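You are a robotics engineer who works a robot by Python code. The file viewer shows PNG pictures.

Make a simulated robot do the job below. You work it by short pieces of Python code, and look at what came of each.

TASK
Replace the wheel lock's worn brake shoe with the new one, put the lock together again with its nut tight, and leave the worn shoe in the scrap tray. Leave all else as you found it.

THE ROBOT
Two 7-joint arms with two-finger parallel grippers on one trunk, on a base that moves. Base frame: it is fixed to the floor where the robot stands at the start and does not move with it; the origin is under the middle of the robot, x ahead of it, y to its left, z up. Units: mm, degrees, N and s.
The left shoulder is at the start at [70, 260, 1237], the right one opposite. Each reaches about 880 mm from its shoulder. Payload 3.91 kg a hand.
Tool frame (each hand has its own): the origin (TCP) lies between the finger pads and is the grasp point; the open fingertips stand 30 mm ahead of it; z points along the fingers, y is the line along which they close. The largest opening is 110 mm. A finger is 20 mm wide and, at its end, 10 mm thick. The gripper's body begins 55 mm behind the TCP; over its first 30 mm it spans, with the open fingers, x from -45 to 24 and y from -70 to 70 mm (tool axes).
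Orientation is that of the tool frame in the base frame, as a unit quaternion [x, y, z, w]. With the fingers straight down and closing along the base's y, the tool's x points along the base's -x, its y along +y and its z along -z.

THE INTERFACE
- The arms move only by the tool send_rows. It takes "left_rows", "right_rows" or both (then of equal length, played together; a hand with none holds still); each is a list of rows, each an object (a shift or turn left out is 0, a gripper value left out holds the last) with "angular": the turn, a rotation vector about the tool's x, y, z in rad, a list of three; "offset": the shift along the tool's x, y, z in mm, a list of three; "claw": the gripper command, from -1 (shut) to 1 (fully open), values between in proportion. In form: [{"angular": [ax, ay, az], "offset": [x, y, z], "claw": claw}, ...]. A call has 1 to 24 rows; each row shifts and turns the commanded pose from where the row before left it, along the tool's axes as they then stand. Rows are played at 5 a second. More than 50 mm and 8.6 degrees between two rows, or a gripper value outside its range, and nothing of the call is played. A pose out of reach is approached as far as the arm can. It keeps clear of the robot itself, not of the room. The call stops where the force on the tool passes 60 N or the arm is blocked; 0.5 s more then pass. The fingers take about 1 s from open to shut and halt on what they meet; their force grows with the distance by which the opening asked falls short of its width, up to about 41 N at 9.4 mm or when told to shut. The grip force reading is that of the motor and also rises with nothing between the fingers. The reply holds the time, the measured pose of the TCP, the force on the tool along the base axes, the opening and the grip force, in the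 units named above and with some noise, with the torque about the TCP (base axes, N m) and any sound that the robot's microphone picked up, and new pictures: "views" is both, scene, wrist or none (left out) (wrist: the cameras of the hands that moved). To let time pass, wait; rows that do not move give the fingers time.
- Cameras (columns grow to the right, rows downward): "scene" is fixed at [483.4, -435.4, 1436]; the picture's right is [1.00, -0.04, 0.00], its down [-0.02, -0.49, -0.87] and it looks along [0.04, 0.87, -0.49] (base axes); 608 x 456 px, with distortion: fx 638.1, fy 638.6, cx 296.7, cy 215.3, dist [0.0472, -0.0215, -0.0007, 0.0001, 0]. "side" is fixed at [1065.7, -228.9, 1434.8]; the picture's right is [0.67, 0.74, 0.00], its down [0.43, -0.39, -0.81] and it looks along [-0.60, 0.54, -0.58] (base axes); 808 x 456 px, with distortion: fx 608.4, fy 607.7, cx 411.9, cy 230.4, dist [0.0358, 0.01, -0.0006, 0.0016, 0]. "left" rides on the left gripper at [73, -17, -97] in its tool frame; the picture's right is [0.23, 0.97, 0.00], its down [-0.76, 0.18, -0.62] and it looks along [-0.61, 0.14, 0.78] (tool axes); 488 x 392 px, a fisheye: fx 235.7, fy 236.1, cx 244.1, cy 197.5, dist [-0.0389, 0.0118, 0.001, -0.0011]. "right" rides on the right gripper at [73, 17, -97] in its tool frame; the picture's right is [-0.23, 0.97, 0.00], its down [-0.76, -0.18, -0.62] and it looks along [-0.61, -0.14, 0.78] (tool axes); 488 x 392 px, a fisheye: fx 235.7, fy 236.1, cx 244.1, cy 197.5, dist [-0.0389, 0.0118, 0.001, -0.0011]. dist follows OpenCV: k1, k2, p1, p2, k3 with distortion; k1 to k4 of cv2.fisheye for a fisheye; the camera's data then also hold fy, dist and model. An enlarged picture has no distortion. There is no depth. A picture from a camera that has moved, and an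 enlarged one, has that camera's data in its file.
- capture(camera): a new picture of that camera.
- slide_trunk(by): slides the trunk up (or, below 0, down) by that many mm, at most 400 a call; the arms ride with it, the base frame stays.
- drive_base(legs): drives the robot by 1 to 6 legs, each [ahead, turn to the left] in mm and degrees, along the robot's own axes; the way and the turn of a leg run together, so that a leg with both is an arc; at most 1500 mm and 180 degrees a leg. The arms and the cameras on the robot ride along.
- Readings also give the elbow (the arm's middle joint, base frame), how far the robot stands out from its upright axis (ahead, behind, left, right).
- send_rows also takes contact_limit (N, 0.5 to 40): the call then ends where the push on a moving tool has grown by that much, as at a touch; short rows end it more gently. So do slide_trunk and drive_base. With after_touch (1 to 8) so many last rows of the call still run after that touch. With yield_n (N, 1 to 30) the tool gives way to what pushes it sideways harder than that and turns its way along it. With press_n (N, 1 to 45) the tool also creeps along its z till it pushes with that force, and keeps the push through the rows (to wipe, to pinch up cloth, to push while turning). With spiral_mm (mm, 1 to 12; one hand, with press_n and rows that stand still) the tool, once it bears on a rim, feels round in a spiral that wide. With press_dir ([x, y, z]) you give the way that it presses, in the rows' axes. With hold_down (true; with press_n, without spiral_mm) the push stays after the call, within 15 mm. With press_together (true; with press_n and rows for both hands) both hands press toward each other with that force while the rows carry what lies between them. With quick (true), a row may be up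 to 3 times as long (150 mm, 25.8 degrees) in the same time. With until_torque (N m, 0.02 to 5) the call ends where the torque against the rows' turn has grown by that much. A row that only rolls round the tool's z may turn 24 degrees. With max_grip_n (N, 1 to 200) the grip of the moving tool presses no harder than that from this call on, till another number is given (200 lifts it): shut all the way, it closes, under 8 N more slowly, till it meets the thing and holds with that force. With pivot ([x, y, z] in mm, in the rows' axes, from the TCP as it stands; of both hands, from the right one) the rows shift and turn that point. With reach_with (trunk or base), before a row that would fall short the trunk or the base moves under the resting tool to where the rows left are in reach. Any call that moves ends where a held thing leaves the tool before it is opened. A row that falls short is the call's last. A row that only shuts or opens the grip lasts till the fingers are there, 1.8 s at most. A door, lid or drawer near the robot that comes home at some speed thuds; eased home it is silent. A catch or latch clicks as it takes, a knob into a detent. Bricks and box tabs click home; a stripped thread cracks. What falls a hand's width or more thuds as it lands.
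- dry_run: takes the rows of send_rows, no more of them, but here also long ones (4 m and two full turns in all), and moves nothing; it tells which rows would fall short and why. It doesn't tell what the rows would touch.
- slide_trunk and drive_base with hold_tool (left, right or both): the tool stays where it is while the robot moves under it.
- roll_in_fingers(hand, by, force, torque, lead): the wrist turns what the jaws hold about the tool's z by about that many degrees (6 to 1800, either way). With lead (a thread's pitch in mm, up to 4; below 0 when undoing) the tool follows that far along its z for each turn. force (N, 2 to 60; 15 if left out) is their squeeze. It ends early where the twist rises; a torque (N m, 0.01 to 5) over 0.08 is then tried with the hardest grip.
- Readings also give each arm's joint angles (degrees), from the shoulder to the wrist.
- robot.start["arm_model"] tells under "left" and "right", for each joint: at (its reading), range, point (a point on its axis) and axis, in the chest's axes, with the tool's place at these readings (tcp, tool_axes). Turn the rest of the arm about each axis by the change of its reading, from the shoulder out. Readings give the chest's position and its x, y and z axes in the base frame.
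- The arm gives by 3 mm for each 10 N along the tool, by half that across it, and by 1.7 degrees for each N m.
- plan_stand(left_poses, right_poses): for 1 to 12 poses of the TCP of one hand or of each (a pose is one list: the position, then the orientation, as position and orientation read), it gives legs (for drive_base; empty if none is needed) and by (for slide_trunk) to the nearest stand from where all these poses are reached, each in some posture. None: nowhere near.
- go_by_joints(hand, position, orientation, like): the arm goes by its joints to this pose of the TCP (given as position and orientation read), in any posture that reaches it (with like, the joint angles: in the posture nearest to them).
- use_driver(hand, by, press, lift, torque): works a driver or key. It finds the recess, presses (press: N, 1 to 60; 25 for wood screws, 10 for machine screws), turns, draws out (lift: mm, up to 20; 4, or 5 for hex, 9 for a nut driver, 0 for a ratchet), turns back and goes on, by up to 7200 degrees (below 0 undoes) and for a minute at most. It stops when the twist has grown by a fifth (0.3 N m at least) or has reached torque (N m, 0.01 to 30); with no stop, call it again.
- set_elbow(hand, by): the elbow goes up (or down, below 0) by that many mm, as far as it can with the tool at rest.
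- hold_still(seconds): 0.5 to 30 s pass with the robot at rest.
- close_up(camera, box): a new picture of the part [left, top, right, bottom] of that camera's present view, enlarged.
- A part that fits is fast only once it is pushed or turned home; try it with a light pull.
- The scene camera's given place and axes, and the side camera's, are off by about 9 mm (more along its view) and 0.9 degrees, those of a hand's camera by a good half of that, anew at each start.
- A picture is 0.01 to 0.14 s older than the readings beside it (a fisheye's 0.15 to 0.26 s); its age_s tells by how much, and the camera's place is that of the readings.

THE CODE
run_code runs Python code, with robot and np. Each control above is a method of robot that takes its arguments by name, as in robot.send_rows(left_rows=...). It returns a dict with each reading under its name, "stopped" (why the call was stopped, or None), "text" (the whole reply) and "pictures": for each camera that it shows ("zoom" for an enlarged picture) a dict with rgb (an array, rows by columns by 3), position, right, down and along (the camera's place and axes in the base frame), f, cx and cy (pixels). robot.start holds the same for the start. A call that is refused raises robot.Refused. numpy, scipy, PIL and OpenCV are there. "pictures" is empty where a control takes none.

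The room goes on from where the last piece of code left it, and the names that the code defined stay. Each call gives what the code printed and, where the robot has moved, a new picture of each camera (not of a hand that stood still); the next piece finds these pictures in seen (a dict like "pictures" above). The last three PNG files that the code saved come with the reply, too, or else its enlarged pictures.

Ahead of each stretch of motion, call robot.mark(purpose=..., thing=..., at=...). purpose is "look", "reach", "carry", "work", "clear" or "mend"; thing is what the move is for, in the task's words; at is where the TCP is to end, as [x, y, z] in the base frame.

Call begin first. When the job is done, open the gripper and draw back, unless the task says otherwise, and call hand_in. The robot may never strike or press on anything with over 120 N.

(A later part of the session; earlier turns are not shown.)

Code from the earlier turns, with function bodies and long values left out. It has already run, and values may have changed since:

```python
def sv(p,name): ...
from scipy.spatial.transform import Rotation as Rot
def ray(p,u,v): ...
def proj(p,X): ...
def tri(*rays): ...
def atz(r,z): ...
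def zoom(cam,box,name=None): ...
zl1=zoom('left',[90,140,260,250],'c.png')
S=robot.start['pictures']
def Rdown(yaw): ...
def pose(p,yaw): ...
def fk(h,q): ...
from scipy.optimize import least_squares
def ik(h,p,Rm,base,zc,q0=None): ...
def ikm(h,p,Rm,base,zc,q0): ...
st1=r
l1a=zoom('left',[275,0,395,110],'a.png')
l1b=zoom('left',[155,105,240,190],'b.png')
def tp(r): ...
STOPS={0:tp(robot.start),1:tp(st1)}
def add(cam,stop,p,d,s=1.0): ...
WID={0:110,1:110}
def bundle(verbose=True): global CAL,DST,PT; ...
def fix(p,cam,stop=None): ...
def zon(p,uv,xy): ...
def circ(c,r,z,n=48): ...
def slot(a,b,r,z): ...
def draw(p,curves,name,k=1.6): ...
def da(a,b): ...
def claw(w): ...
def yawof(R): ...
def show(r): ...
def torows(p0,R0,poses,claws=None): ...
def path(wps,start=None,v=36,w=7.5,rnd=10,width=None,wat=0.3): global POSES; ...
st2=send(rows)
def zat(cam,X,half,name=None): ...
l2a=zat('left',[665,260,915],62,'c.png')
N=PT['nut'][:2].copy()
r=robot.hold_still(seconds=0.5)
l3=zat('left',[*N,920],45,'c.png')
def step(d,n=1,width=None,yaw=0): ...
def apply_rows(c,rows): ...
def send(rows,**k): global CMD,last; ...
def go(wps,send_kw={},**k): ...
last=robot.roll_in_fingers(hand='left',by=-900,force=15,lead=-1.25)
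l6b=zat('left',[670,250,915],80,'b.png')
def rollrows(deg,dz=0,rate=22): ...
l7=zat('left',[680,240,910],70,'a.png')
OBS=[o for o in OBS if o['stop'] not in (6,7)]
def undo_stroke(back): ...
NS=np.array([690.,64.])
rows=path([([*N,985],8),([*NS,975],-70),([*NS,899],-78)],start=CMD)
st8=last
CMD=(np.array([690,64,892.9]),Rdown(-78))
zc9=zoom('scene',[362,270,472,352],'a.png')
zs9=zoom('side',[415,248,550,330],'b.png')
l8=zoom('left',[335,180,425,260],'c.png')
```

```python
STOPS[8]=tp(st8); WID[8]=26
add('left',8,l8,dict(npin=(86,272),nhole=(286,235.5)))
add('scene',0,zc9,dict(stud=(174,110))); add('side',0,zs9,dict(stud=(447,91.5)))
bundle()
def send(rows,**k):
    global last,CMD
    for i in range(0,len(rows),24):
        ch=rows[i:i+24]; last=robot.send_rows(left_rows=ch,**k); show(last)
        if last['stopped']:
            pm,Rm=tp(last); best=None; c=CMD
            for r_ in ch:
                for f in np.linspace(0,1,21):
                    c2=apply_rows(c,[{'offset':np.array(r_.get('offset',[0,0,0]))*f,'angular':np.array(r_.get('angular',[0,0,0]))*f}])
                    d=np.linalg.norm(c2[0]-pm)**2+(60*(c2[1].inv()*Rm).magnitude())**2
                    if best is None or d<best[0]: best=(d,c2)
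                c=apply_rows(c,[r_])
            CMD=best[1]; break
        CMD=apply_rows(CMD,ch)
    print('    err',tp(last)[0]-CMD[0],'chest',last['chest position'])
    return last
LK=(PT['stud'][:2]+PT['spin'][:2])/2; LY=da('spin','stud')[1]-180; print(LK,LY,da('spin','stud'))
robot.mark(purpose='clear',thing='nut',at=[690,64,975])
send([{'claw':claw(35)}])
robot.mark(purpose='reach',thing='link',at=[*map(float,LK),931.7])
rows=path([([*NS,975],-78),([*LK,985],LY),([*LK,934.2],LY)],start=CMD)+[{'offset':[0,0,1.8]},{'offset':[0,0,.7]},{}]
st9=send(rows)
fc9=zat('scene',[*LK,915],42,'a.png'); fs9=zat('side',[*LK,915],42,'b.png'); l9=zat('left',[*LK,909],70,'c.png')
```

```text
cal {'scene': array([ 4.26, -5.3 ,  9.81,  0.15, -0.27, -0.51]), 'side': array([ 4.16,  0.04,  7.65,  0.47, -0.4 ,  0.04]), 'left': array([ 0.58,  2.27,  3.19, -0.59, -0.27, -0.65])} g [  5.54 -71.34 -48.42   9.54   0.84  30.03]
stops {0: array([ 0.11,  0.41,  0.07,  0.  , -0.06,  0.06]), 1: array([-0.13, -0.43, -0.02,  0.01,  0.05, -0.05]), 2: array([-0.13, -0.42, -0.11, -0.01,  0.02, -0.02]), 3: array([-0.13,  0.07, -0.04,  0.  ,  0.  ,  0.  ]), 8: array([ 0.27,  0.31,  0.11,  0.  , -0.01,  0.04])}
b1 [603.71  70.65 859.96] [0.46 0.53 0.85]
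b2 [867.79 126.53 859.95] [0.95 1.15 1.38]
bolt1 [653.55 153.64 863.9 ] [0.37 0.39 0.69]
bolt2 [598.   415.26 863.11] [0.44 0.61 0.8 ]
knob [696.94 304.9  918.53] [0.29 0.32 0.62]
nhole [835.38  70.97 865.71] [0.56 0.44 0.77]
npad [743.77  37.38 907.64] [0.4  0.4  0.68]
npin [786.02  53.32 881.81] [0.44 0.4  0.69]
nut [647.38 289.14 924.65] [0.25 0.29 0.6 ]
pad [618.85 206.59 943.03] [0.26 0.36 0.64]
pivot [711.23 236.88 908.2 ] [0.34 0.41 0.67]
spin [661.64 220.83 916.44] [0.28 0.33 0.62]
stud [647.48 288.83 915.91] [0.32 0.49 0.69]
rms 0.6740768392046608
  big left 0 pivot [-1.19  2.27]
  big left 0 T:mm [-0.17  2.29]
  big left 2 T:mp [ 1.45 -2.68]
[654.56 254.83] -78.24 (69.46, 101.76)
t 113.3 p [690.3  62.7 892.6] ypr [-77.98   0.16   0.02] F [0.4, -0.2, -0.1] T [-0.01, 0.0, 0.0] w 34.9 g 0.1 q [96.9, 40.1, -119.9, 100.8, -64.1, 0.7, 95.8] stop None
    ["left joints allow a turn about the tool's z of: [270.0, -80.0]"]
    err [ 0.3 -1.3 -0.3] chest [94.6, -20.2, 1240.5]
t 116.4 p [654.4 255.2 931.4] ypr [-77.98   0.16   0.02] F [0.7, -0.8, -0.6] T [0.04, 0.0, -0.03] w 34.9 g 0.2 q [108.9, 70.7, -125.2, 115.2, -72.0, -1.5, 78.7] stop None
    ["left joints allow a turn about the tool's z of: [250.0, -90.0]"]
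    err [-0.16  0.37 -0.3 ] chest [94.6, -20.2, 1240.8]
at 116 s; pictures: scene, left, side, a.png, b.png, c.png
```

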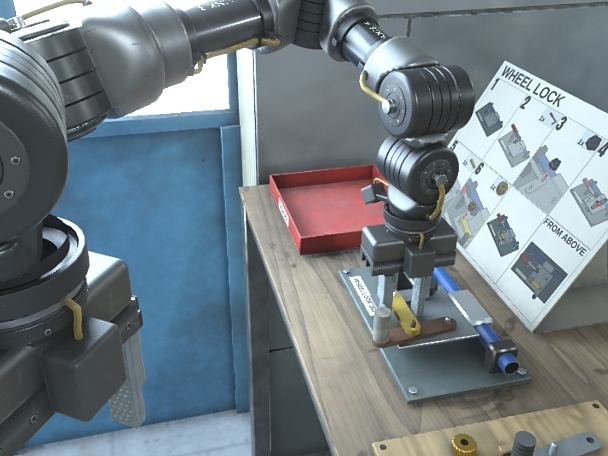

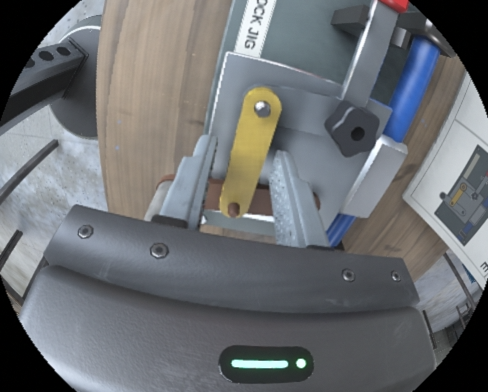

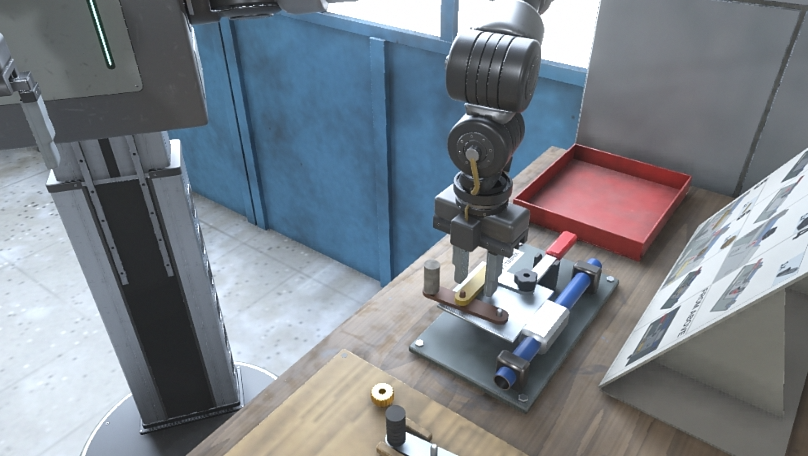

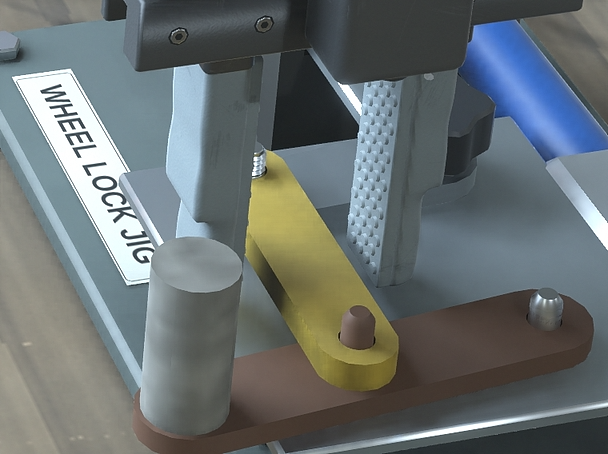

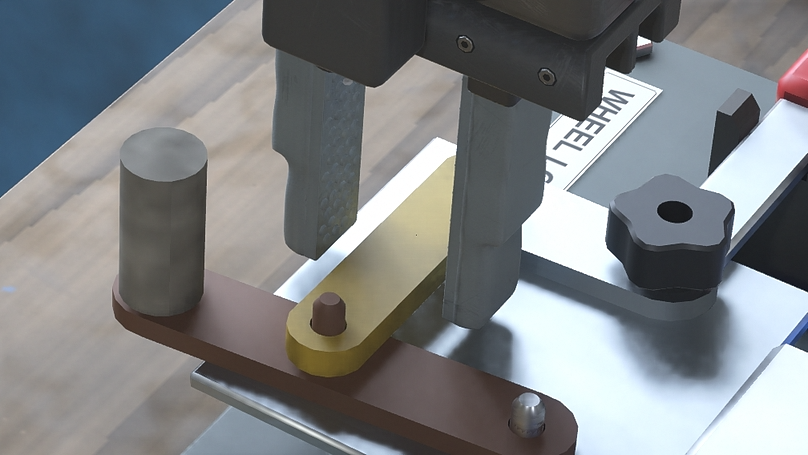

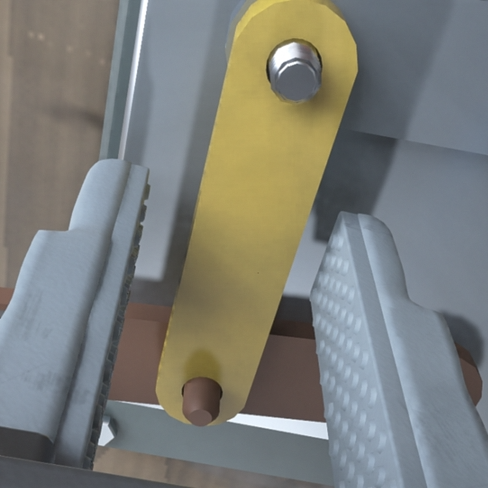

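```python
STOPS[9]=tp(st9); WID[9]=34.9
for k,uv in dict(stud=(295,78),spin=(200.5,417.5)).items(): print(k,atz(ray(fix(l9,'left'),*uv),PT[k][2])-PT[k])
add('left',9,l9,dict(stud=(295,78),spin=(200.5,417.5)))
st10=send([{'claw':-1},{}],max_grip_n=25)
l10=zoom('left',[170,75,330,235],'a.png')
zc10=zat('scene',[690,63,876],38); zs10=zat('side',[690,63,876],38)
robot.mark(purpose='carry',thing='link',at=[652,0,891])
send([{'offset':[0,0,-4]}]*6,contact_limit=10)
fs10=zat('side',[*LK,915],42,'b.png'); l11=zoom('left',[170,75,330,235],'c.png')
```

```text
stud [-1.62  1.3   0.  ]
spin [-0.59  0.52  0.  ]
t 117.8 p [654.8 255.2 931. ] ypr [-78.14   0.23   0.11] F [2.3, 0.1, 0.7] T [0.03, -0.06, -0.06] w 19.3 g 22.9 q [108.9, 70.7, -125.1, 115.2, -71.9, -1.7, 78.5] stop None
    ["left joints allow a turn about the tool's z of: [250.0, -90.0]"]
    err [ 0.24  0.37 -0.7 ] chest [94.8, -20.2, 1240.8]
t 119.4 p [654.4 253.9 953.8] ypr [-77.98   0.16   0.02] F [0.7, 0.3, -0.9] T [0.02, -0.02, -0.01] w 19.3 g 23.0 q [111.9, 71.2, -123.4, 116.2, -75.8, 0.8, 79.3] stop None
    ["left joints allow a turn about the tool's z of: [250.0, -90.0]"]
    err [-0.16 -0.93 -1.9 ] chest [94.5, -20.1, 1240.8]
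at 119 s; pictures: scene, left, side, a.png, b.png, c.png
```

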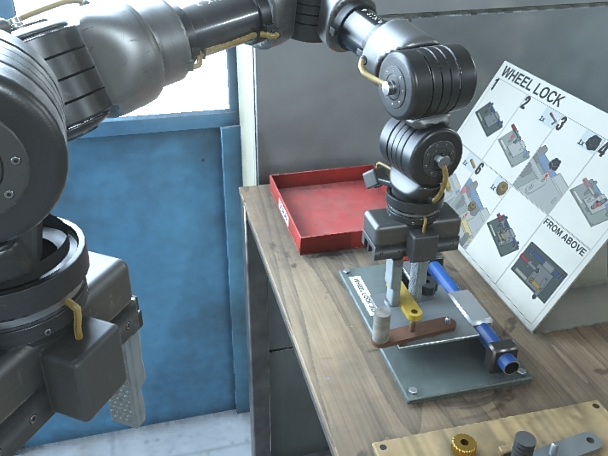

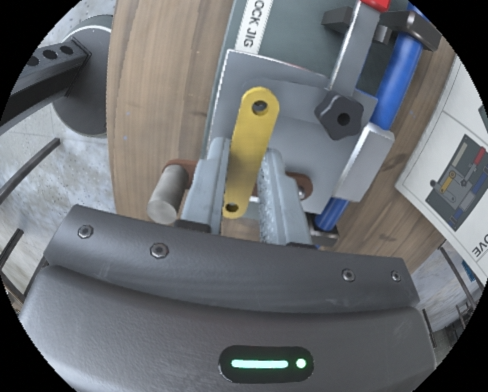

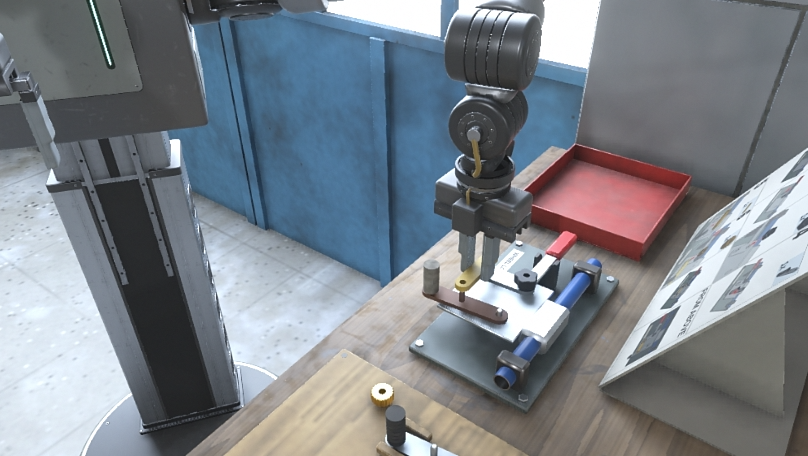

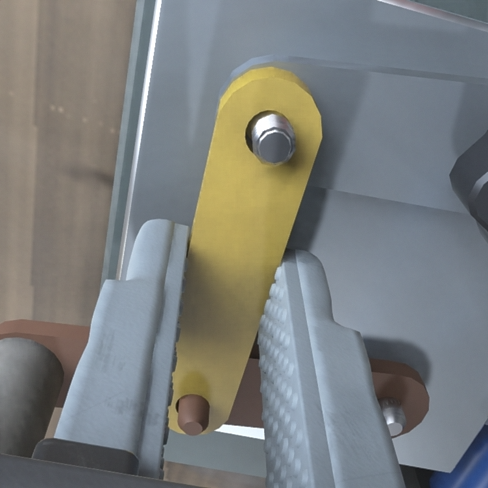

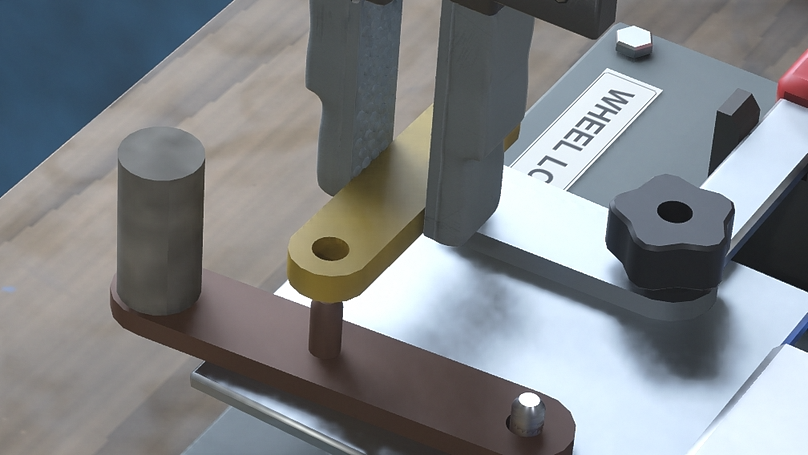

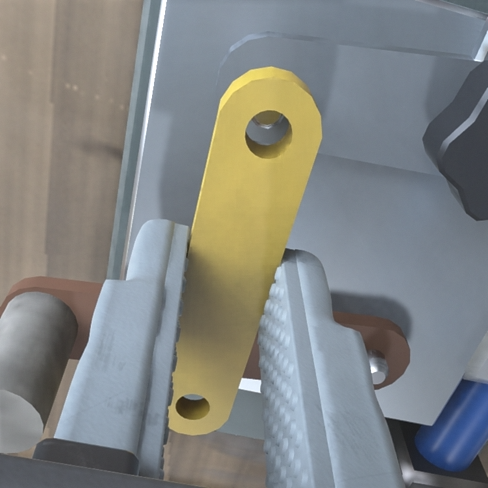

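```python
st11=last
LS=np.array([654.,5.])
send(path([([LK[0]+2,LK[1]-4,985],LY),([*LS,950],LY),([*LS,895],LY)],start=CMD))
st12=send([{'offset':[0,0,1.2]}]*7,contact_limit=2.5)
l12=zoom('left',[170,75,330,235],'a.png'); l12b=zoom('left',[100,20,400,170],'b.png')
zs12=zoom('side',[415,248,550,330],'c.png')
def totool(p,st,uv,z):
    o,d=ray(fix(p,'left'),*uv); P,R=tp(st); o=R.inv().apply(o-P); d=R.inv().apply(d); return o+d*(z-o[2])/d[2]
print(totool(l11,st11,(268.5,134.5),22.3),totool(l11,st11,(193,408),22.3))
```

```text
t 122.2 p [654.2   4.1 892.9] ypr [-77.98   0.16   0.02] F [0.7, -0.5, -0.7] T [0.02, -0.02, 0.01] w 19.3 g 23.4 q [95.9, 32.6, -117.5, 104.1, -65.3, -0.8, 106.4] stop None
    ["left joints allow a turn about the tool's z of: [280.0, -70.0]"]
    err [ 0.2 -0.9 -2.1] chest [93.7, -21.0, 1239.8]
t 123.8 p [654.2   4.3 890.1] ypr [-77.98   0.16   0.02] F [-1.7, -1.0, 0.6] T [-0.02, -0.03, 0.0] w 19.3 g 23.3 q [95.4, 32.6, -117.5, 103.7, -65.1, -1.0, 106.1] stop stopped in row 5 (left hand): the force on the tool changed by as much as was asked; the commanded pose now lies on the row's line, as far along as the tool got
    ["left joints allow a turn about the tool's z of: [280.0, -70.0]", "stopped in row 5 (left hand): the force on the tool changed by as much as was asked; the commanded pose now lies on the row's line, as far along as the tool got"]
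    err [ 0.2  -0.7   0.02] chest [93.5, -20.5, 1239.8]
[34.91 -1.5  22.3 ] [-36.65  -1.39  22.3 ]
at 124 s; pictures: scene, left, side, a.png, b.png, c.png
```

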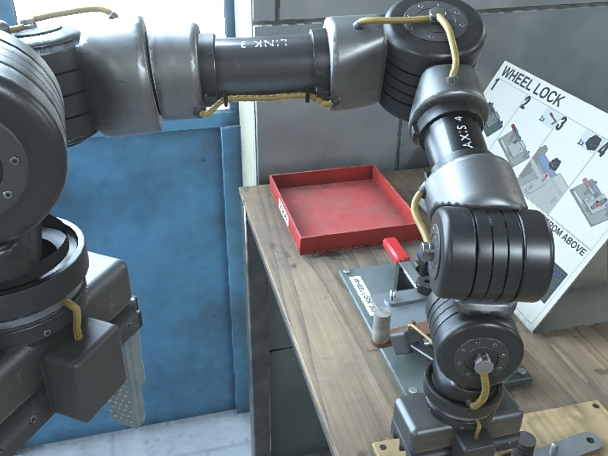

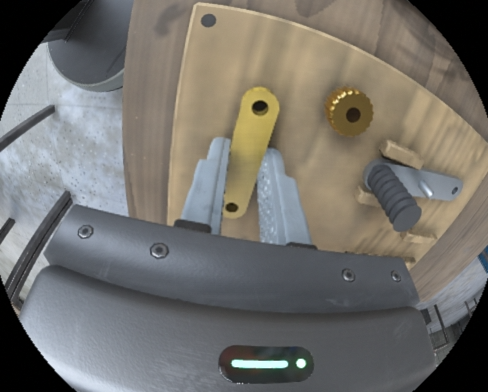

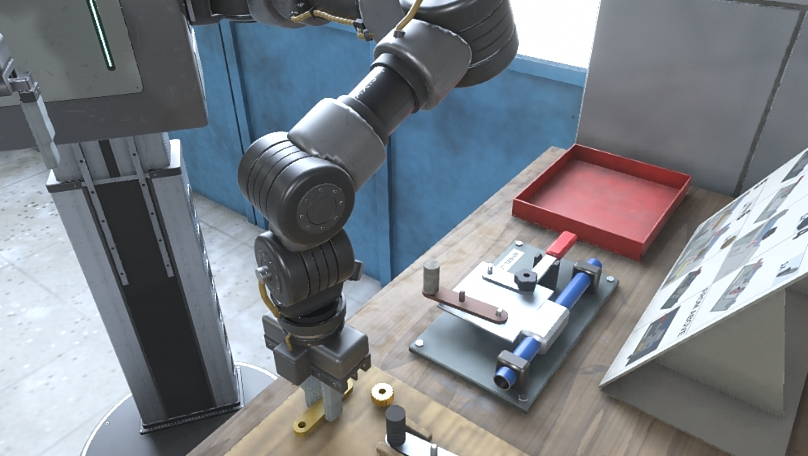

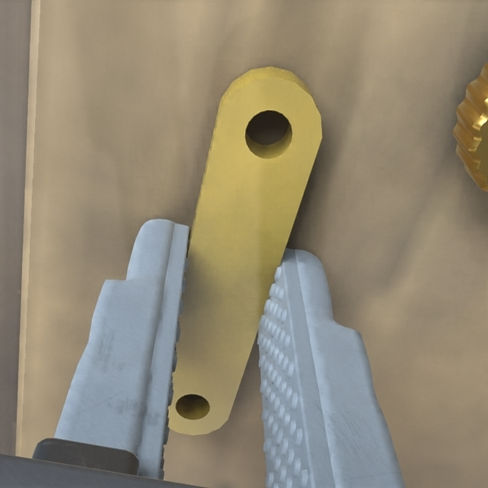

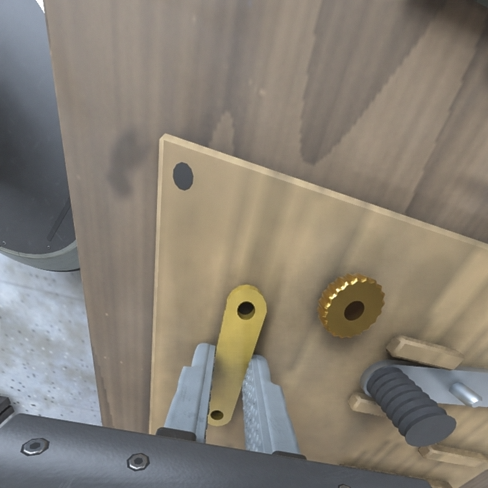

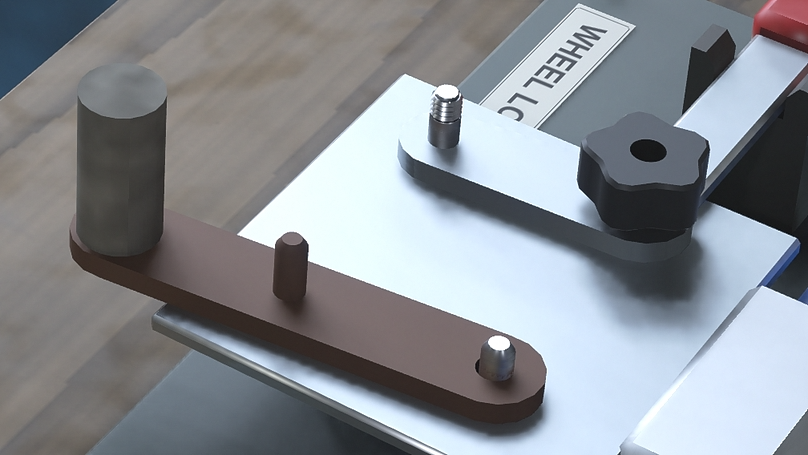

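```python
for p_,st in ((l11,st11),(l12,st12),(l9,st9),(l8,st8),(l2a,st2),(l1a,st1),(zl1,robot.start)):
    P,R=tp(st); print(R.inv().apply(p_['position']-P),np.round(R.inv().apply(p_['along']),4).tolist(),np.round(R.inv().apply(p_['right']),4).tolist(),p_['f'],p_['cx'],p_['cy'])
TP={}
def bundle(verbose=True,fs=0.01):
    global CAL,PT,DST,FS,G
    names=sorted({o['name'] for o in OBS if o['name'][:2] not in('T:','H:')})
    names=[n for n in names if len({(o['cam'],o['stop'] if o['cam']=='left' else 0) for o in OBS if o['name']==n})>1]
    hn=sorted(TP)
    ob=[o for o in OBS if o['name'] in names or o['name'][:2] in('T:','H:')]
    X0=[tri(*[(o['o'],(lambda d:d/np.linalg.norm(d))(o['C']@np.r_[o['n'],1])) for o in ob if o['name']==n])[0] for n in names]+[np.array(TP[n][0],float) for n in hn]
    sk=sorted(STOPS); ns=len(sk)
    def un(x):
        return dict(scene=x[0:6],side=x[6:12],left=x[12:18]),x[18:27],dict(zip(sk,x[27:27+6*ns].reshape(-1,6))),dict(zip(names+hn,x[27+6*ns:].reshape(-1,3)))
    RM={s:STOPS[s][1].as_matrix() for s in sk}
    def res(x):
        cal,g,ds,P=un(x); out=[]; F=dict(scene=1+g[6],side=1+g[7],left=1+g[8])
        Rc={k:Rot.from_rotvec(np.radians(v[3:])).as_matrix() for k,v in cal.items()}
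        Rs={k:Rot.from_rotvec(np.radians(v[3:])).as_matrix() for k,v in ds.items()}
        for o in ob:
            s=o['stop']; p0=STOPS[s][0]
            pos=o['o']+o['C']@cal[o['cam']][:3]; C=o['C']@Rc[o['cam']]
            if o['cam']=='left': pos=p0+ds[s][:3]+Rs[s]@(pos-p0); C=Rs[s]@C
            n=o['name']
            if n.startswith('T:'):
                n=n[2:]; sg={'p':1,'m':-1}
                if n[0]=='s': t=[g[0]*(1 if n[1]=='A' else -1),g[1]+55-WID[s]/2,g[2]]
                else: t=[sg[n[0]]*g[3],sg[n[1]]*(WID[s]/2+g[4]),g[5]]
                X=p0+ds[s][:3]+Rs[s]@RM[s]@t
            elif n.startswith('H:'): X=p0+ds[s][:3]+Rs[s]@RM[s]@P[n]
            else: X=P[n]
            c=C.T@(X-pos); out+=list((c[:2]/c[2]*F[o['cam']]-o['n'])*o['f']/o['s'])
        pr=[cal['scene']/[6,6,9,.6,.6,.6],cal['side']/[6,6,9,.6,.6,.6],cal['left']/[3,3,4,.4,.4,.4],(g-[5.3,-72,-48,9.5,0,30,0,0,0])/[2,10,10,1,.7,.5,fs,fs,fs]]+[v/[.3,.3,.3,.08,.08,.08] for v in ds.values()]+[(P[n]-TP[n][0])/TP[n][1] for n in hn]
        pr.append([(P['H:l1'][0]-P['H:l2'][0]-np.linalg.norm(P['stud'][:2]-P['spin'][:2]))/.2,(P['H:l1'][2]-P['H:l2'][2])/.2])
        return np.r_[out,np.concatenate(pr)]
    x0=np.r_[np.zeros(18),[5.3,-72,-48,9.5,0,30,0,0,0],np.zeros(6*ns),np.ravel(X0)]
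    s=least_squares(res,x0,loss='soft_l1',f_scale=2.5,x_scale='jac')
    CAL,G,DST,PT=un(s.x); FS=dict(scene=1+G[6],side=1+G[7],left=1+G[8])
    sd=un(np.sqrt(np.diag(np.linalg.inv(s.jac.T@s.jac))))
    if verbose:
        print('cal',CAL,'g',G,FS); print('stops',DST)
        for n in names+hn: print(n,PT[n],sd[3][n])
        rr=s.fun[:2*len(ob)].reshape(-1,2); print('rms',rr.std(),s.fun[-2:])
        for o,e in zip(ob,rr):
            if np.abs(e).max()>2: print('  big',o['cam'],o['stop'],o['name'],e)
_fix=fix
def fix(p,cam,stop=None):
    q=_fix(p,cam,stop); q['f']=p['f']*FS[cam]
    if 'fy' in p: q['fy']=p['fy']*FS[cam]
    return q
TP['H:l1']=([35,0,22.3],[5,.1,.7]); TP['H:l2']=([-35,0,22.3],[5,.1,.7])
STOPS[10]=tp(st10); STOPS[11]=tp(st11); STOPS[12]=tp(st12); WID.update({10:19.3,11:19.3,12:19.3})
add('left',12,l12,{'H:l1':(268.5,134.5),'H:l2':(193,407.5)})
add('side',11,fs10,{'H:l2':(330.5,249)})
add('left',10,l10,dict(stud=(273.5,148)))
add('left',12,l12b,dict(b1=(183,176),nut2=(354,310.5),npad=(430.5,429.5)))
bundle()
sv(zc10,'a.png'); sv(zs10,'b.png'); zs12b=zat('side',[*LS,868],45,'c.png')
```

```text
[ 73.07 -18.21 -98.4 ] [-0.6074, 0.1392, 0.7821] [0.2269, 0.974, 0.0029] 612.9 223.9 380.0
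[ 72.54 -18.12 -97.7 ] [-0.6076, 0.1388, 0.7819] [0.2261, 0.974, 0.0028] 612.9 223.9 380.0
[ 72.7 -18.4 -96.7] [-0.6064, 0.1393, 0.7828] [0.2272, 0.9739, 0.0027] 735.1 232.9 361.4
[ 72.33 -17.14 -97.4 ] [-0.607, 0.1411, 0.782] [0.2283, 0.9736, 0.0014] 783.5 -321.0 142.1
[ 72.19 -17.19 -97.16] [-0.6069, 0.1406, 0.7823] [0.2266, 0.974, 0.0006] 853.9 153.2 320.3
[ 71.45 -17.02 -96.3 ] [-0.6064, 0.1422, 0.7823] [0.2266, 0.9739, -0.0013] 438.4 -39.4 660.3
[ 74.03 -16.75 -97.15] [-0.6091, 0.1394, 0.7807] [0.226, 0.9741, 0.0026] 558.9 449.3 251.5
cal {'scene': array([ 2.64, -6.06,  7.31,  0.08, -0.15, -0.4 ]), 'side': array([ 3.44,  0.02,  5.44,  0.44, -0.35,  0.1 ]), 'left': array([ 1.86,  2.61,  3.73, -0.44, -0.54, -0.63])} g [  5.54 -71.46 -48.27   9.49   0.87  30.38   0.     0.     0.  ] {'scene': np.float64(1.003089532167445), 'side': np.float64(1.0019091399087872), 'left': np.float64(1.0013973598775603)}
stops {0: array([ 0.31,  0.52,  0.09,  0.02, -0.08,  0.08]), 1: array([-0.32, -0.59, -0.01,  0.  ,  0.07, -0.01]), 2: array([-0.33, -0.43, -0.25, -0.03,  0.03, -0.01]), 3: array([-0.47,  0.12, -0.08,  0.  ,  0.01,  0.  ]), 8: array([-0.01,  0.14, -0.08,  0.01,  0.01,  0.02]), 9: array([ 0.17, -0.42,  0.11,  0.  , -0.  , -0.03]), 10: array([-0.05,  0.14, -0.05,  0.  ,  0.  ,  0.  ]), 11: array([ 0.15,  0.33,  0.15,  0.  , -0.01,  0.01]), 12: array([ 0.55,  0.06,  0.1 ,  0.  , -0.03, -0.03])}
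b1 [602.93  70.55 859.15] [0.38 0.39 0.75]
b2 [867.74 125.88 859.07] [0.92 1.14 1.31]
bolt1 [653.31 153.51 863.16] [0.33 0.37 0.57]
bolt2 [598.37 415.   862.58] [0.42 0.61 0.72]
knob [697.15 304.57 918.09] [0.26 0.31 0.5 ]
nhole [835.22  70.36 864.77] [0.49 0.39 0.65]
npad [743.5   37.01 906.81] [0.34 0.35 0.55]
npin [785.87  52.9  880.96] [0.38 0.35 0.57]
nut [647.67 288.92 924.26] [0.24 0.28 0.48]
pad [618.78 206.62 942.5 ] [0.24 0.37 0.53]
pivot [711.26 236.67 907.6 ] [0.3  0.39 0.55]
spin [661.72 220.74 915.91] [0.24 0.29 0.48]
stud [647.2  289.35 914.83] [0.24 0.29 0.51]
H:l1 [34.59 -0.12 21.98] [0.31 0.11 0.43]
H:l2 [-35.51  -0.06  21.91] [0.34 0.1  0.42]
rms 0.8561131722466703 [-0.12  0.38]
  big left 0 pivot [-0.85  2.23]
  big left 0 bolt1 [2.91 0.1 ]
  big left 0 T:mm [-0.9   2.02]
  big left 2 T:mp [ 0.4  -3.29]
  big left 12 H:l1 [3.58 0.46]
  big left 12 H:l2 [ 3.95 -0.24]
at 124 s; pictures: a.png, b.png, c.png
```

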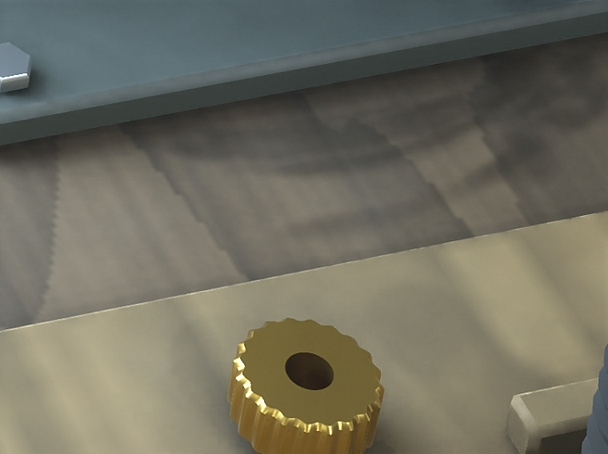

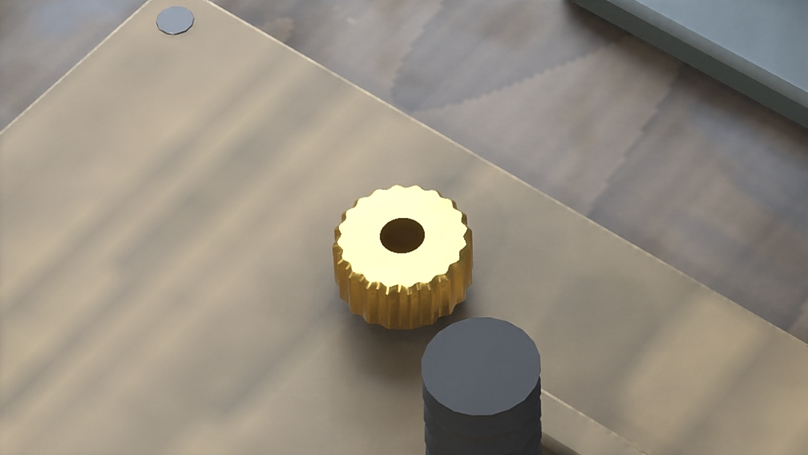

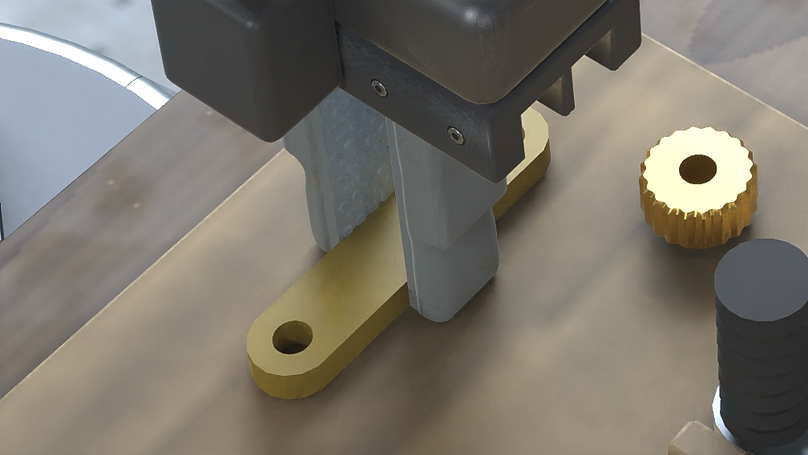

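```python
MP=np.array([72.7,-17.3,-97.2]); ma=np.array([-0.6072,0.140,0.7821]); ma/=np.linalg.norm(ma); mr=np.array([0.2262,0.974,0.0015]); mr-=ma*(mr@ma); mr/=np.linalg.norm(mr)
MC=np.stack([mr,np.cross(ma,mr),ma],1)
def rig(p,st):
    P,R=st if isinstance(st,tuple) else tp(st); C=R.as_matrix()@MC
    q=dict(p); q.update(position=P+R.apply(MP),right=C[:,0],down=C[:,1],along=C[:,2]); return q
CD={}
for o in OBS:
    if o['cam']=='left':
        P,R=STOPS[o['stop']]; CD[o['stop']]=o['o']-o['C']@MC.T@MP-P
        o['o']=P+R.apply(MP); o['C']=R.as_matrix()@MC
print('camera-data minus reading',CD)
add('scene',10,zc10,dict(nut2=(309.5,370.5))); add('side',10,zs10,dict(nut2=(402,235.5),b1=(175,20.5)))
add('side',12,zs12b,{'H:l2':(292.5,337)})
bundle(fs=0.003)
```

```text
camera-data minus reading {0: array([-1.09,  0.47,  0.13]), 1: array([ 1.27,  0.03, -0.92]), 2: array([ 0.1 , -0.5 , -0.07]), 3: array([0.74, 0.61, 0.24]), 8: array([ 0.36, -0.28,  0.21]), 9: array([-1.18, -0.15, -0.59]), 12: array([-0.91, -0.41,  0.52]), 10: array([-1.18, -0.16, -0.57])}
cal {'scene': array([ 3.12, -5.  ,  8.39,  0.17, -0.19, -0.4 ]), 'side': array([ 3.66,  1.22,  6.51,  0.55, -0.37,  0.12]), 'left': array([ 0.98,  2.19,  4.  , -0.6 , -0.33, -0.47])} g [  5.55 -71.39 -48.35   9.58   0.81  30.18   0.     0.     0.  ] {'scene': np.float64(1.0008681854239367), 'side': np.float64(1.0007790589027712), 'left': np.float64(1.0011195782446456)}
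stops {0: array([ 0.29,  0.49,  0.19, -0.07, -0.06,  0.02]), 1: array([-0.11, -0.58, -0.21,  0.04,  0.01, -0.03]), 2: array([-0.19, -0.67, -0.02, -0.02,  0.02, -0.  ]), 3: array([ 0.28,  0.4 , -0.22,  0.01, -0.01, -0.  ]), 8: array([ 0.24,  0.26,  0.11,  0.  , -0.02,  0.03]), 9: array([-0.44, -0.48, -0.07,  0.01,  0.01, -0.04]), 10: array([-0.58,  0.08, -0.11, -0.  ,  0.01,  0.02]), 11: array([ 0.02,  0.29,  0.24, -0.  , -0.  ,  0.  ]), 12: array([ 0.38, -0.02,  0.09,  0.02, -0.02, -0.01])}
b1 [603.19  70.49 859.37] [0.34 0.35 0.59]
b2 [867.61 125.75 859.45] [0.87 1.13 1.27]
bolt1 [653.27 153.52 863.44] [0.3  0.35 0.52]
bolt2 [598.36 414.85 863.25] [0.4  0.6  0.68]
knob [697.01 304.62 918.3 ] [0.24 0.3  0.48]
nhole [835.1  70.2 865.2] [0.42 0.36 0.58]
npad [743.43  36.95 906.98] [0.29 0.32 0.49]
npin [785.77  52.81 881.17] [0.31 0.32 0.5 ]
nut [647.39 288.98 924.48] [0.21 0.28 0.46]
nut2 [690.38  61.36 875.28] [0.28 0.34 0.51]
pad [618.64 206.63 942.67] [0.22 0.36 0.51]
pivot [711.18 236.71 907.76] [0.28 0.39 0.53]
spin [661.71 220.69 916.19] [0.22 0.28 0.45]
stud [647.46 289.27 915.27] [0.23 0.27 0.49]
H:l1 [34.75 -0.04 22.12] [0.28 0.09 0.42]
H:l2 [-35.27  -0.03  22.09] [0.29 0.09 0.4 ]
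rms 0.650625285327495 [-0.11  0.14]
  big left 0 pivot [-1.46  2.57]
  big left 2 T:mp [ 1.08 -2.12]
at 124 s; pictures: none, as the robot has not moved
```

```python
def totool(p,uv,z):
    I=(np.zeros(3),Rot.identity()); return atz(ray(fix(rig(p,I),'left'),*uv),z)
def toworld(p,st,uv,z): return atz(ray(fix(rig(p,st),'left'),*uv),z)
def u(a): return np.array([np.cos(np.radians(a)),np.sin(np.radians(a))])
LSpose=tp(st12); LScmd=CMD
SH=PT['pivot'][:2]-40*u(18.0); SY=18.0-180; print(SH)
robot.mark(purpose='clear',thing='link',at=[*map(float,LS),950])
send([{'claw':claw(37)}])
robot.mark(purpose='reach',thing='worn brake shoe',at=[*map(float,SH),925.8])
rows=path([([*LS,950],LY),([*SH,985],SY),([*SH,931],SY)],start=CMD)+[{'offset':[0,0,2.6]},{'offset':[0,0,1.6]},{'offset':[0,0,.8]},{}]
print(len(rows),robot.dry_run(left_rows=rows)['text'])
st13=send(rows)
fc13=zat('scene',[*SH,910],42,'a.png'); fs13=zat('side',[*SH,910],42,'b.png'); l13=zoom('left',[170,65,330,225],'c.png')
```

```text
[673.14 224.35]
t 124.3 p [654.3   4.3 890.2] ypr [-77.98   0.16   0.02] F [0.0, -0.1, -0.6] T [0.02, 0.0, 0.03] w 37.2 g 0.1 q [95.5, 32.6, -117.5, 103.7, -65.1, -1.1, 106.0] stop None
    ["left joints allow a turn about the tool's z of: [280.0, -70.0]"]
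    err [ 0.3  -0.7   0.12] chest [93.6, -20.5, 1239.8]
21 every row is in reach
t 128.8 p [672.8 224.3 926. ] ypr [-161.58   -0.02    0.11] F [-0.1, -0.2, -1.4] T [0.0, 0.02, -0.04] w 37.2 g 0.2 q [107.7, 64.9, -125.5, 111.8, -69.1, -0.2, -2.7] stop None
    ["left joints allow a turn about the tool's z of: [170.0, -170.0]"]
    err [-0.34 -0.05  0.  ] chest [94.1, -18.1, 1238.0]
at 129 s; pictures: scene, left, side, a.png, b.png, c.png
```

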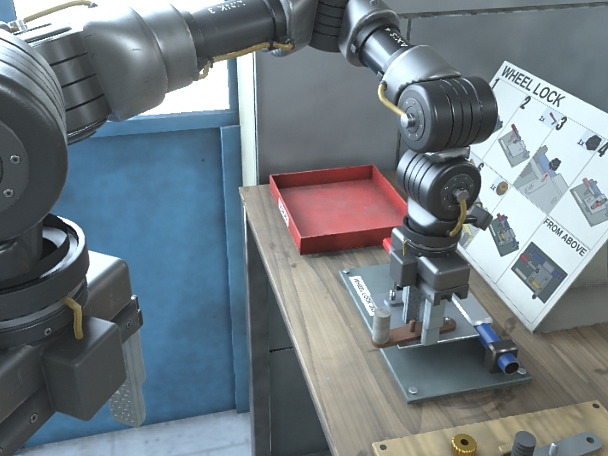

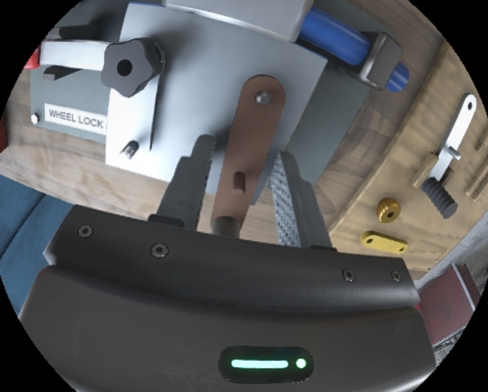

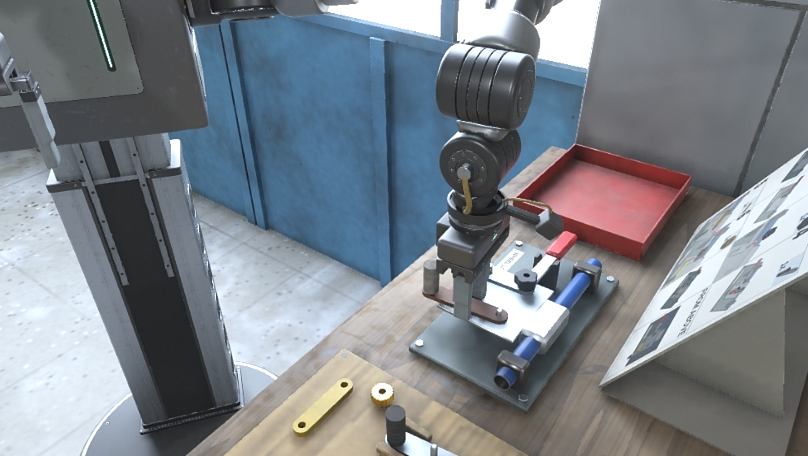

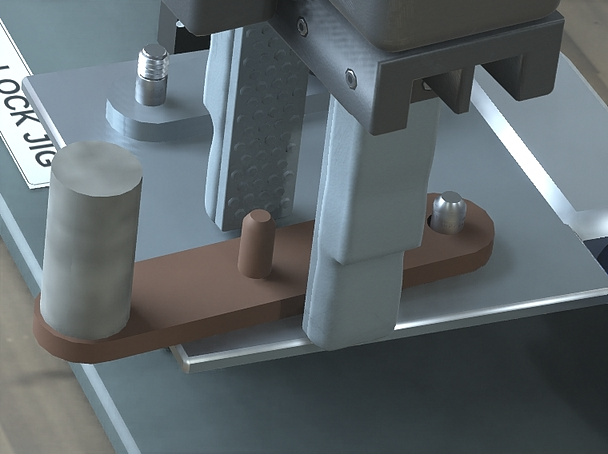

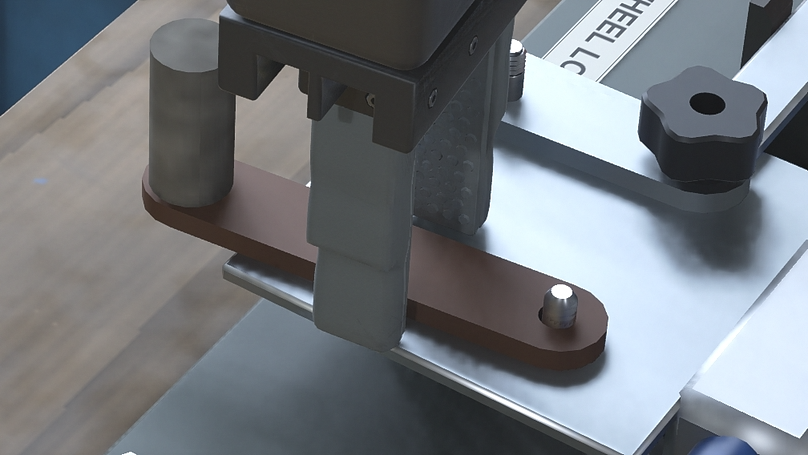

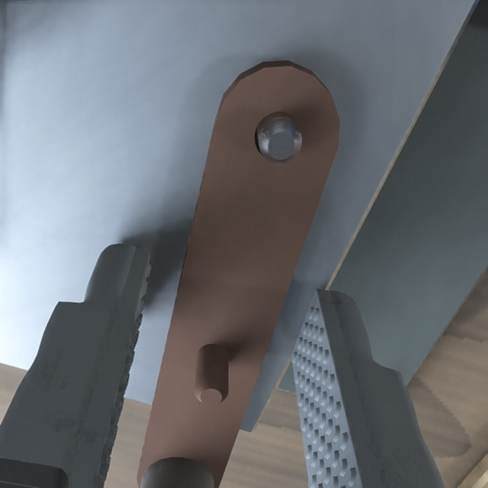

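```python
print('pivot seen',toworld(l13,st13,(280.5,146),PT['pivot'][2]))
l13b=zoom('left',[90,35,170,175]); l13c=zoom('left',[355,185,435,265])
st14=send([{'claw':-1},{}],max_grip_n=38)
l14=zoom('left',[170,65,330,225],'a.png')
robot.mark(purpose='carry',thing='worn brake shoe',at=[622,605,884])
st15=send([{'offset':[0,0,-4]}]*5,contact_limit=10)
fs15=zat('side',[*SH,910],42,'b.png'); l15=zoom('left',[170,65,330,225],'c.png')
Sc=fix(S['scene'],'scene'); Ss=fix(S['side'],'side')
for n,a,b in [('trayFL',(270,177),(575,144)),('trayFR',(373,164),(691,176)),('trayNL',(301,236),(513,199)),('trayNR',(422,223),(644,242)),('tablecorner',(240,187),(553,146))]:
    print(n,tri(ray(Sc,*a),ray(Ss,*b)))
```

```text
pivot seen [711.27 236.62 907.76]
t 129.5 p [673.2 224.1 925.8] ypr [-161.58    0.08    0.24] F [0.4, -0.2, 1.0] T [-0.03, 0.02, 0.0] w 23.2 g 40.7 q [107.6, 64.9, -125.5, 111.7, -69.0, -0.2, -2.9] stop None
    ["left joints allow a turn about the tool's z of: [170.0, -170.0]"]
    err [ 0.06 -0.25 -0.2 ] chest [94.2, -18.5, 1238.0]
t 131.1 p [673.9 222.5 946.7] ypr [-161.58    0.08    0.24] F [0.1, -0.1, -1.6] T [-0.01, -0.03, -0.01] w 23.2 g 41.3 q [110.3, 65.4, -124.3, 112.9, -72.1, 1.5, -2.0] stop None
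    ["left joints allow a turn about the tool's z of: [170.0, -170.0]"]
    err [ 0.76 -1.85  0.7 ] chest [94.3, -18.3, 1238.0]
trayFL (array([475.74, 724.09, 881.47]), [1.71, 1.71])
trayFR (array([688.06, 768.06, 884.86]), [0.39, 0.39])
trayNL (array([528.27, 480.26, 886.58]), [1.77, 1.77])
trayNR (array([740.14, 530.31, 883.2 ]), [1.63, 1.63])
tablecorner (array([414.25, 742.81, 849.02]), [0.34, 0.34])
at 131 s; pictures: scene, left, side, a.png, b.png, c.png
```

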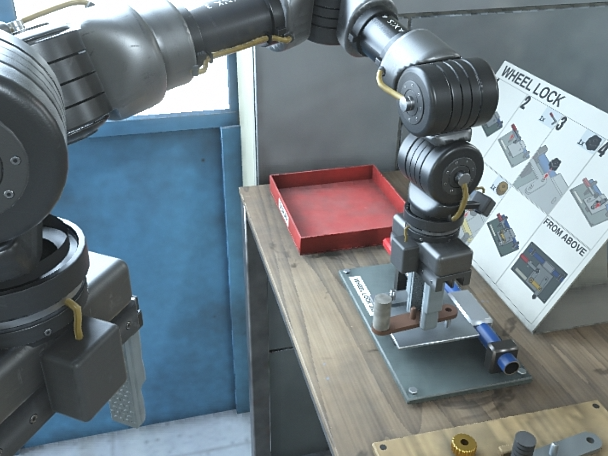

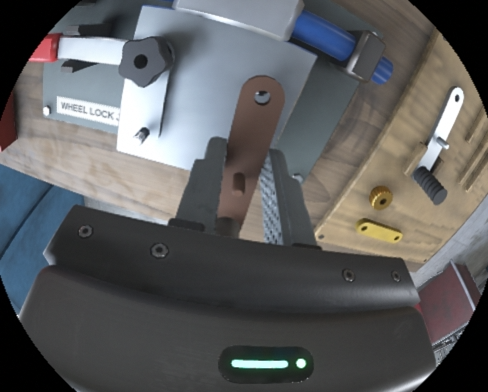

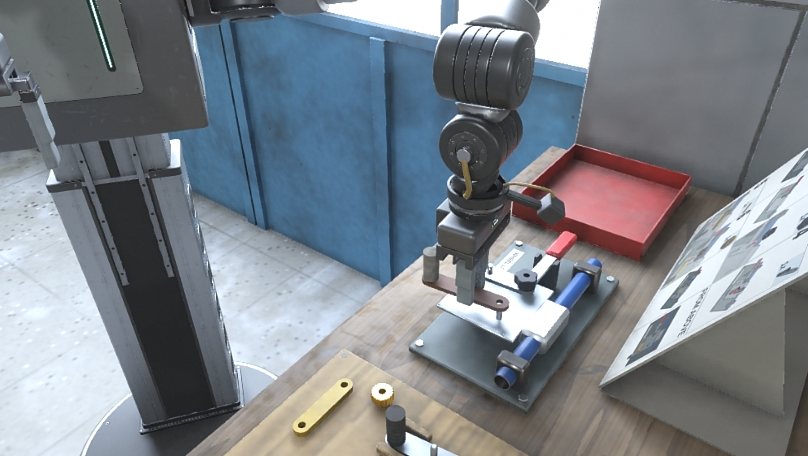

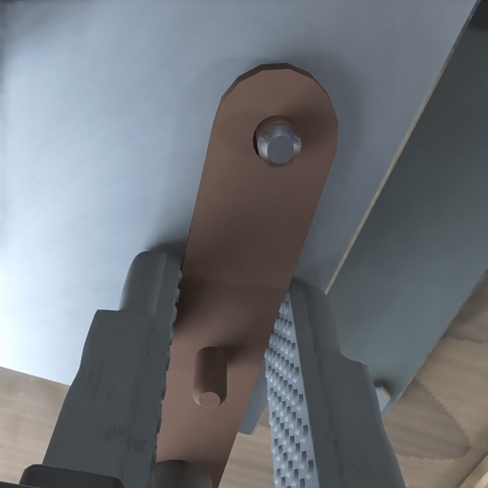

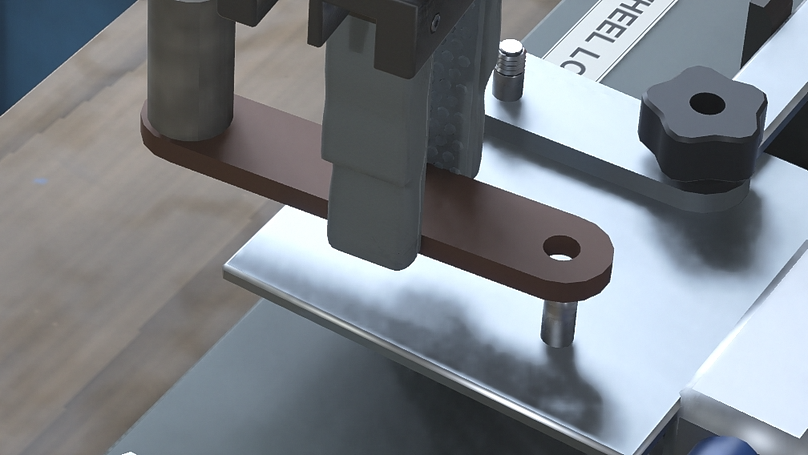

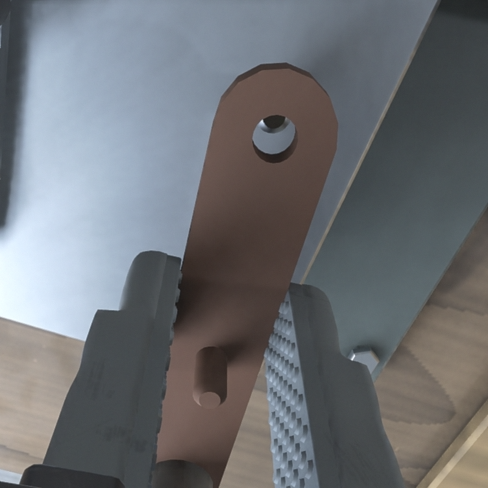

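```python
TR=np.array([620.,603.])
rows=path([([SH[0]-2,SH[1]+6,988],SY),([TR[0]+2,TR[1]-12,975],-166),([*TR,891],-166)],start=CMD)
print(len(rows),robot.dry_run(left_rows=rows)['text'])
send(rows)
send([{'offset':[0,0,1.5]}]*10,contact_limit=3)
zat('scene',[*TR,870],60,'a.png'); zat('side',[*TR,870],60,'b.png'); sv(l13c,'c.png')
print(totool(l15,(275,139),25.3),totool(l15,(209.5,399),9.6))
```

```text
16 left hand would fall short: row 6, 7, 8, 9, 10, 11, 12 (row 6: joint 3, 5 at its end (1 is at the shoulder); short by 11.0 mm and 0.0 degrees; another posture of the arm reaches the last pose; with reach_with the robot looks for a place from which the rows are in reach)
t 132.9 p [654.4 354.8 983.9] ypr [-162.98   -0.08   -0.24] F [-0.6, 0.0, -2.2] T [0.02, -0.04, -0.02] w 23.2 g 41.3 q [142.2, 82.4, -146.4, 110.0, -84.0, 3.9, -24.0] stop None
    ['left hand out of reach, approached as far as the arm can: row 6 (row 6: joint 3, 5 at its end (1 is at the shoulder); short by 9.0 mm and 0.0 degrees)', "left joints allow a turn about the tool's z of: [140.0, -190.0]"]
    err [  34.4 -248.2   92.9] chest [94.8, -20.2, 1236.7]
t 135.2 p [653.  355.7 967.3] ypr [-162.98   -0.08   -0.24] F [0.2, 1.0, -1.2] T [0.02, -0.03, 0.02] w 23.2 g 40.9 q [132.8, 83.5, -139.2, 109.5, -82.6, 1.8, -24.6] stop None
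    ["left joints allow a turn about the tool's z of: [140.0, -190.0]"]
    err [  33.  -247.3   91.3] chest [93.1, -19.0, 1239.3]
[39.59  0.04 25.3 ] [-12.33  -0.8    9.6 ]
at 135 s; pictures: scene, left, side, a.png, b.png, c.png
```

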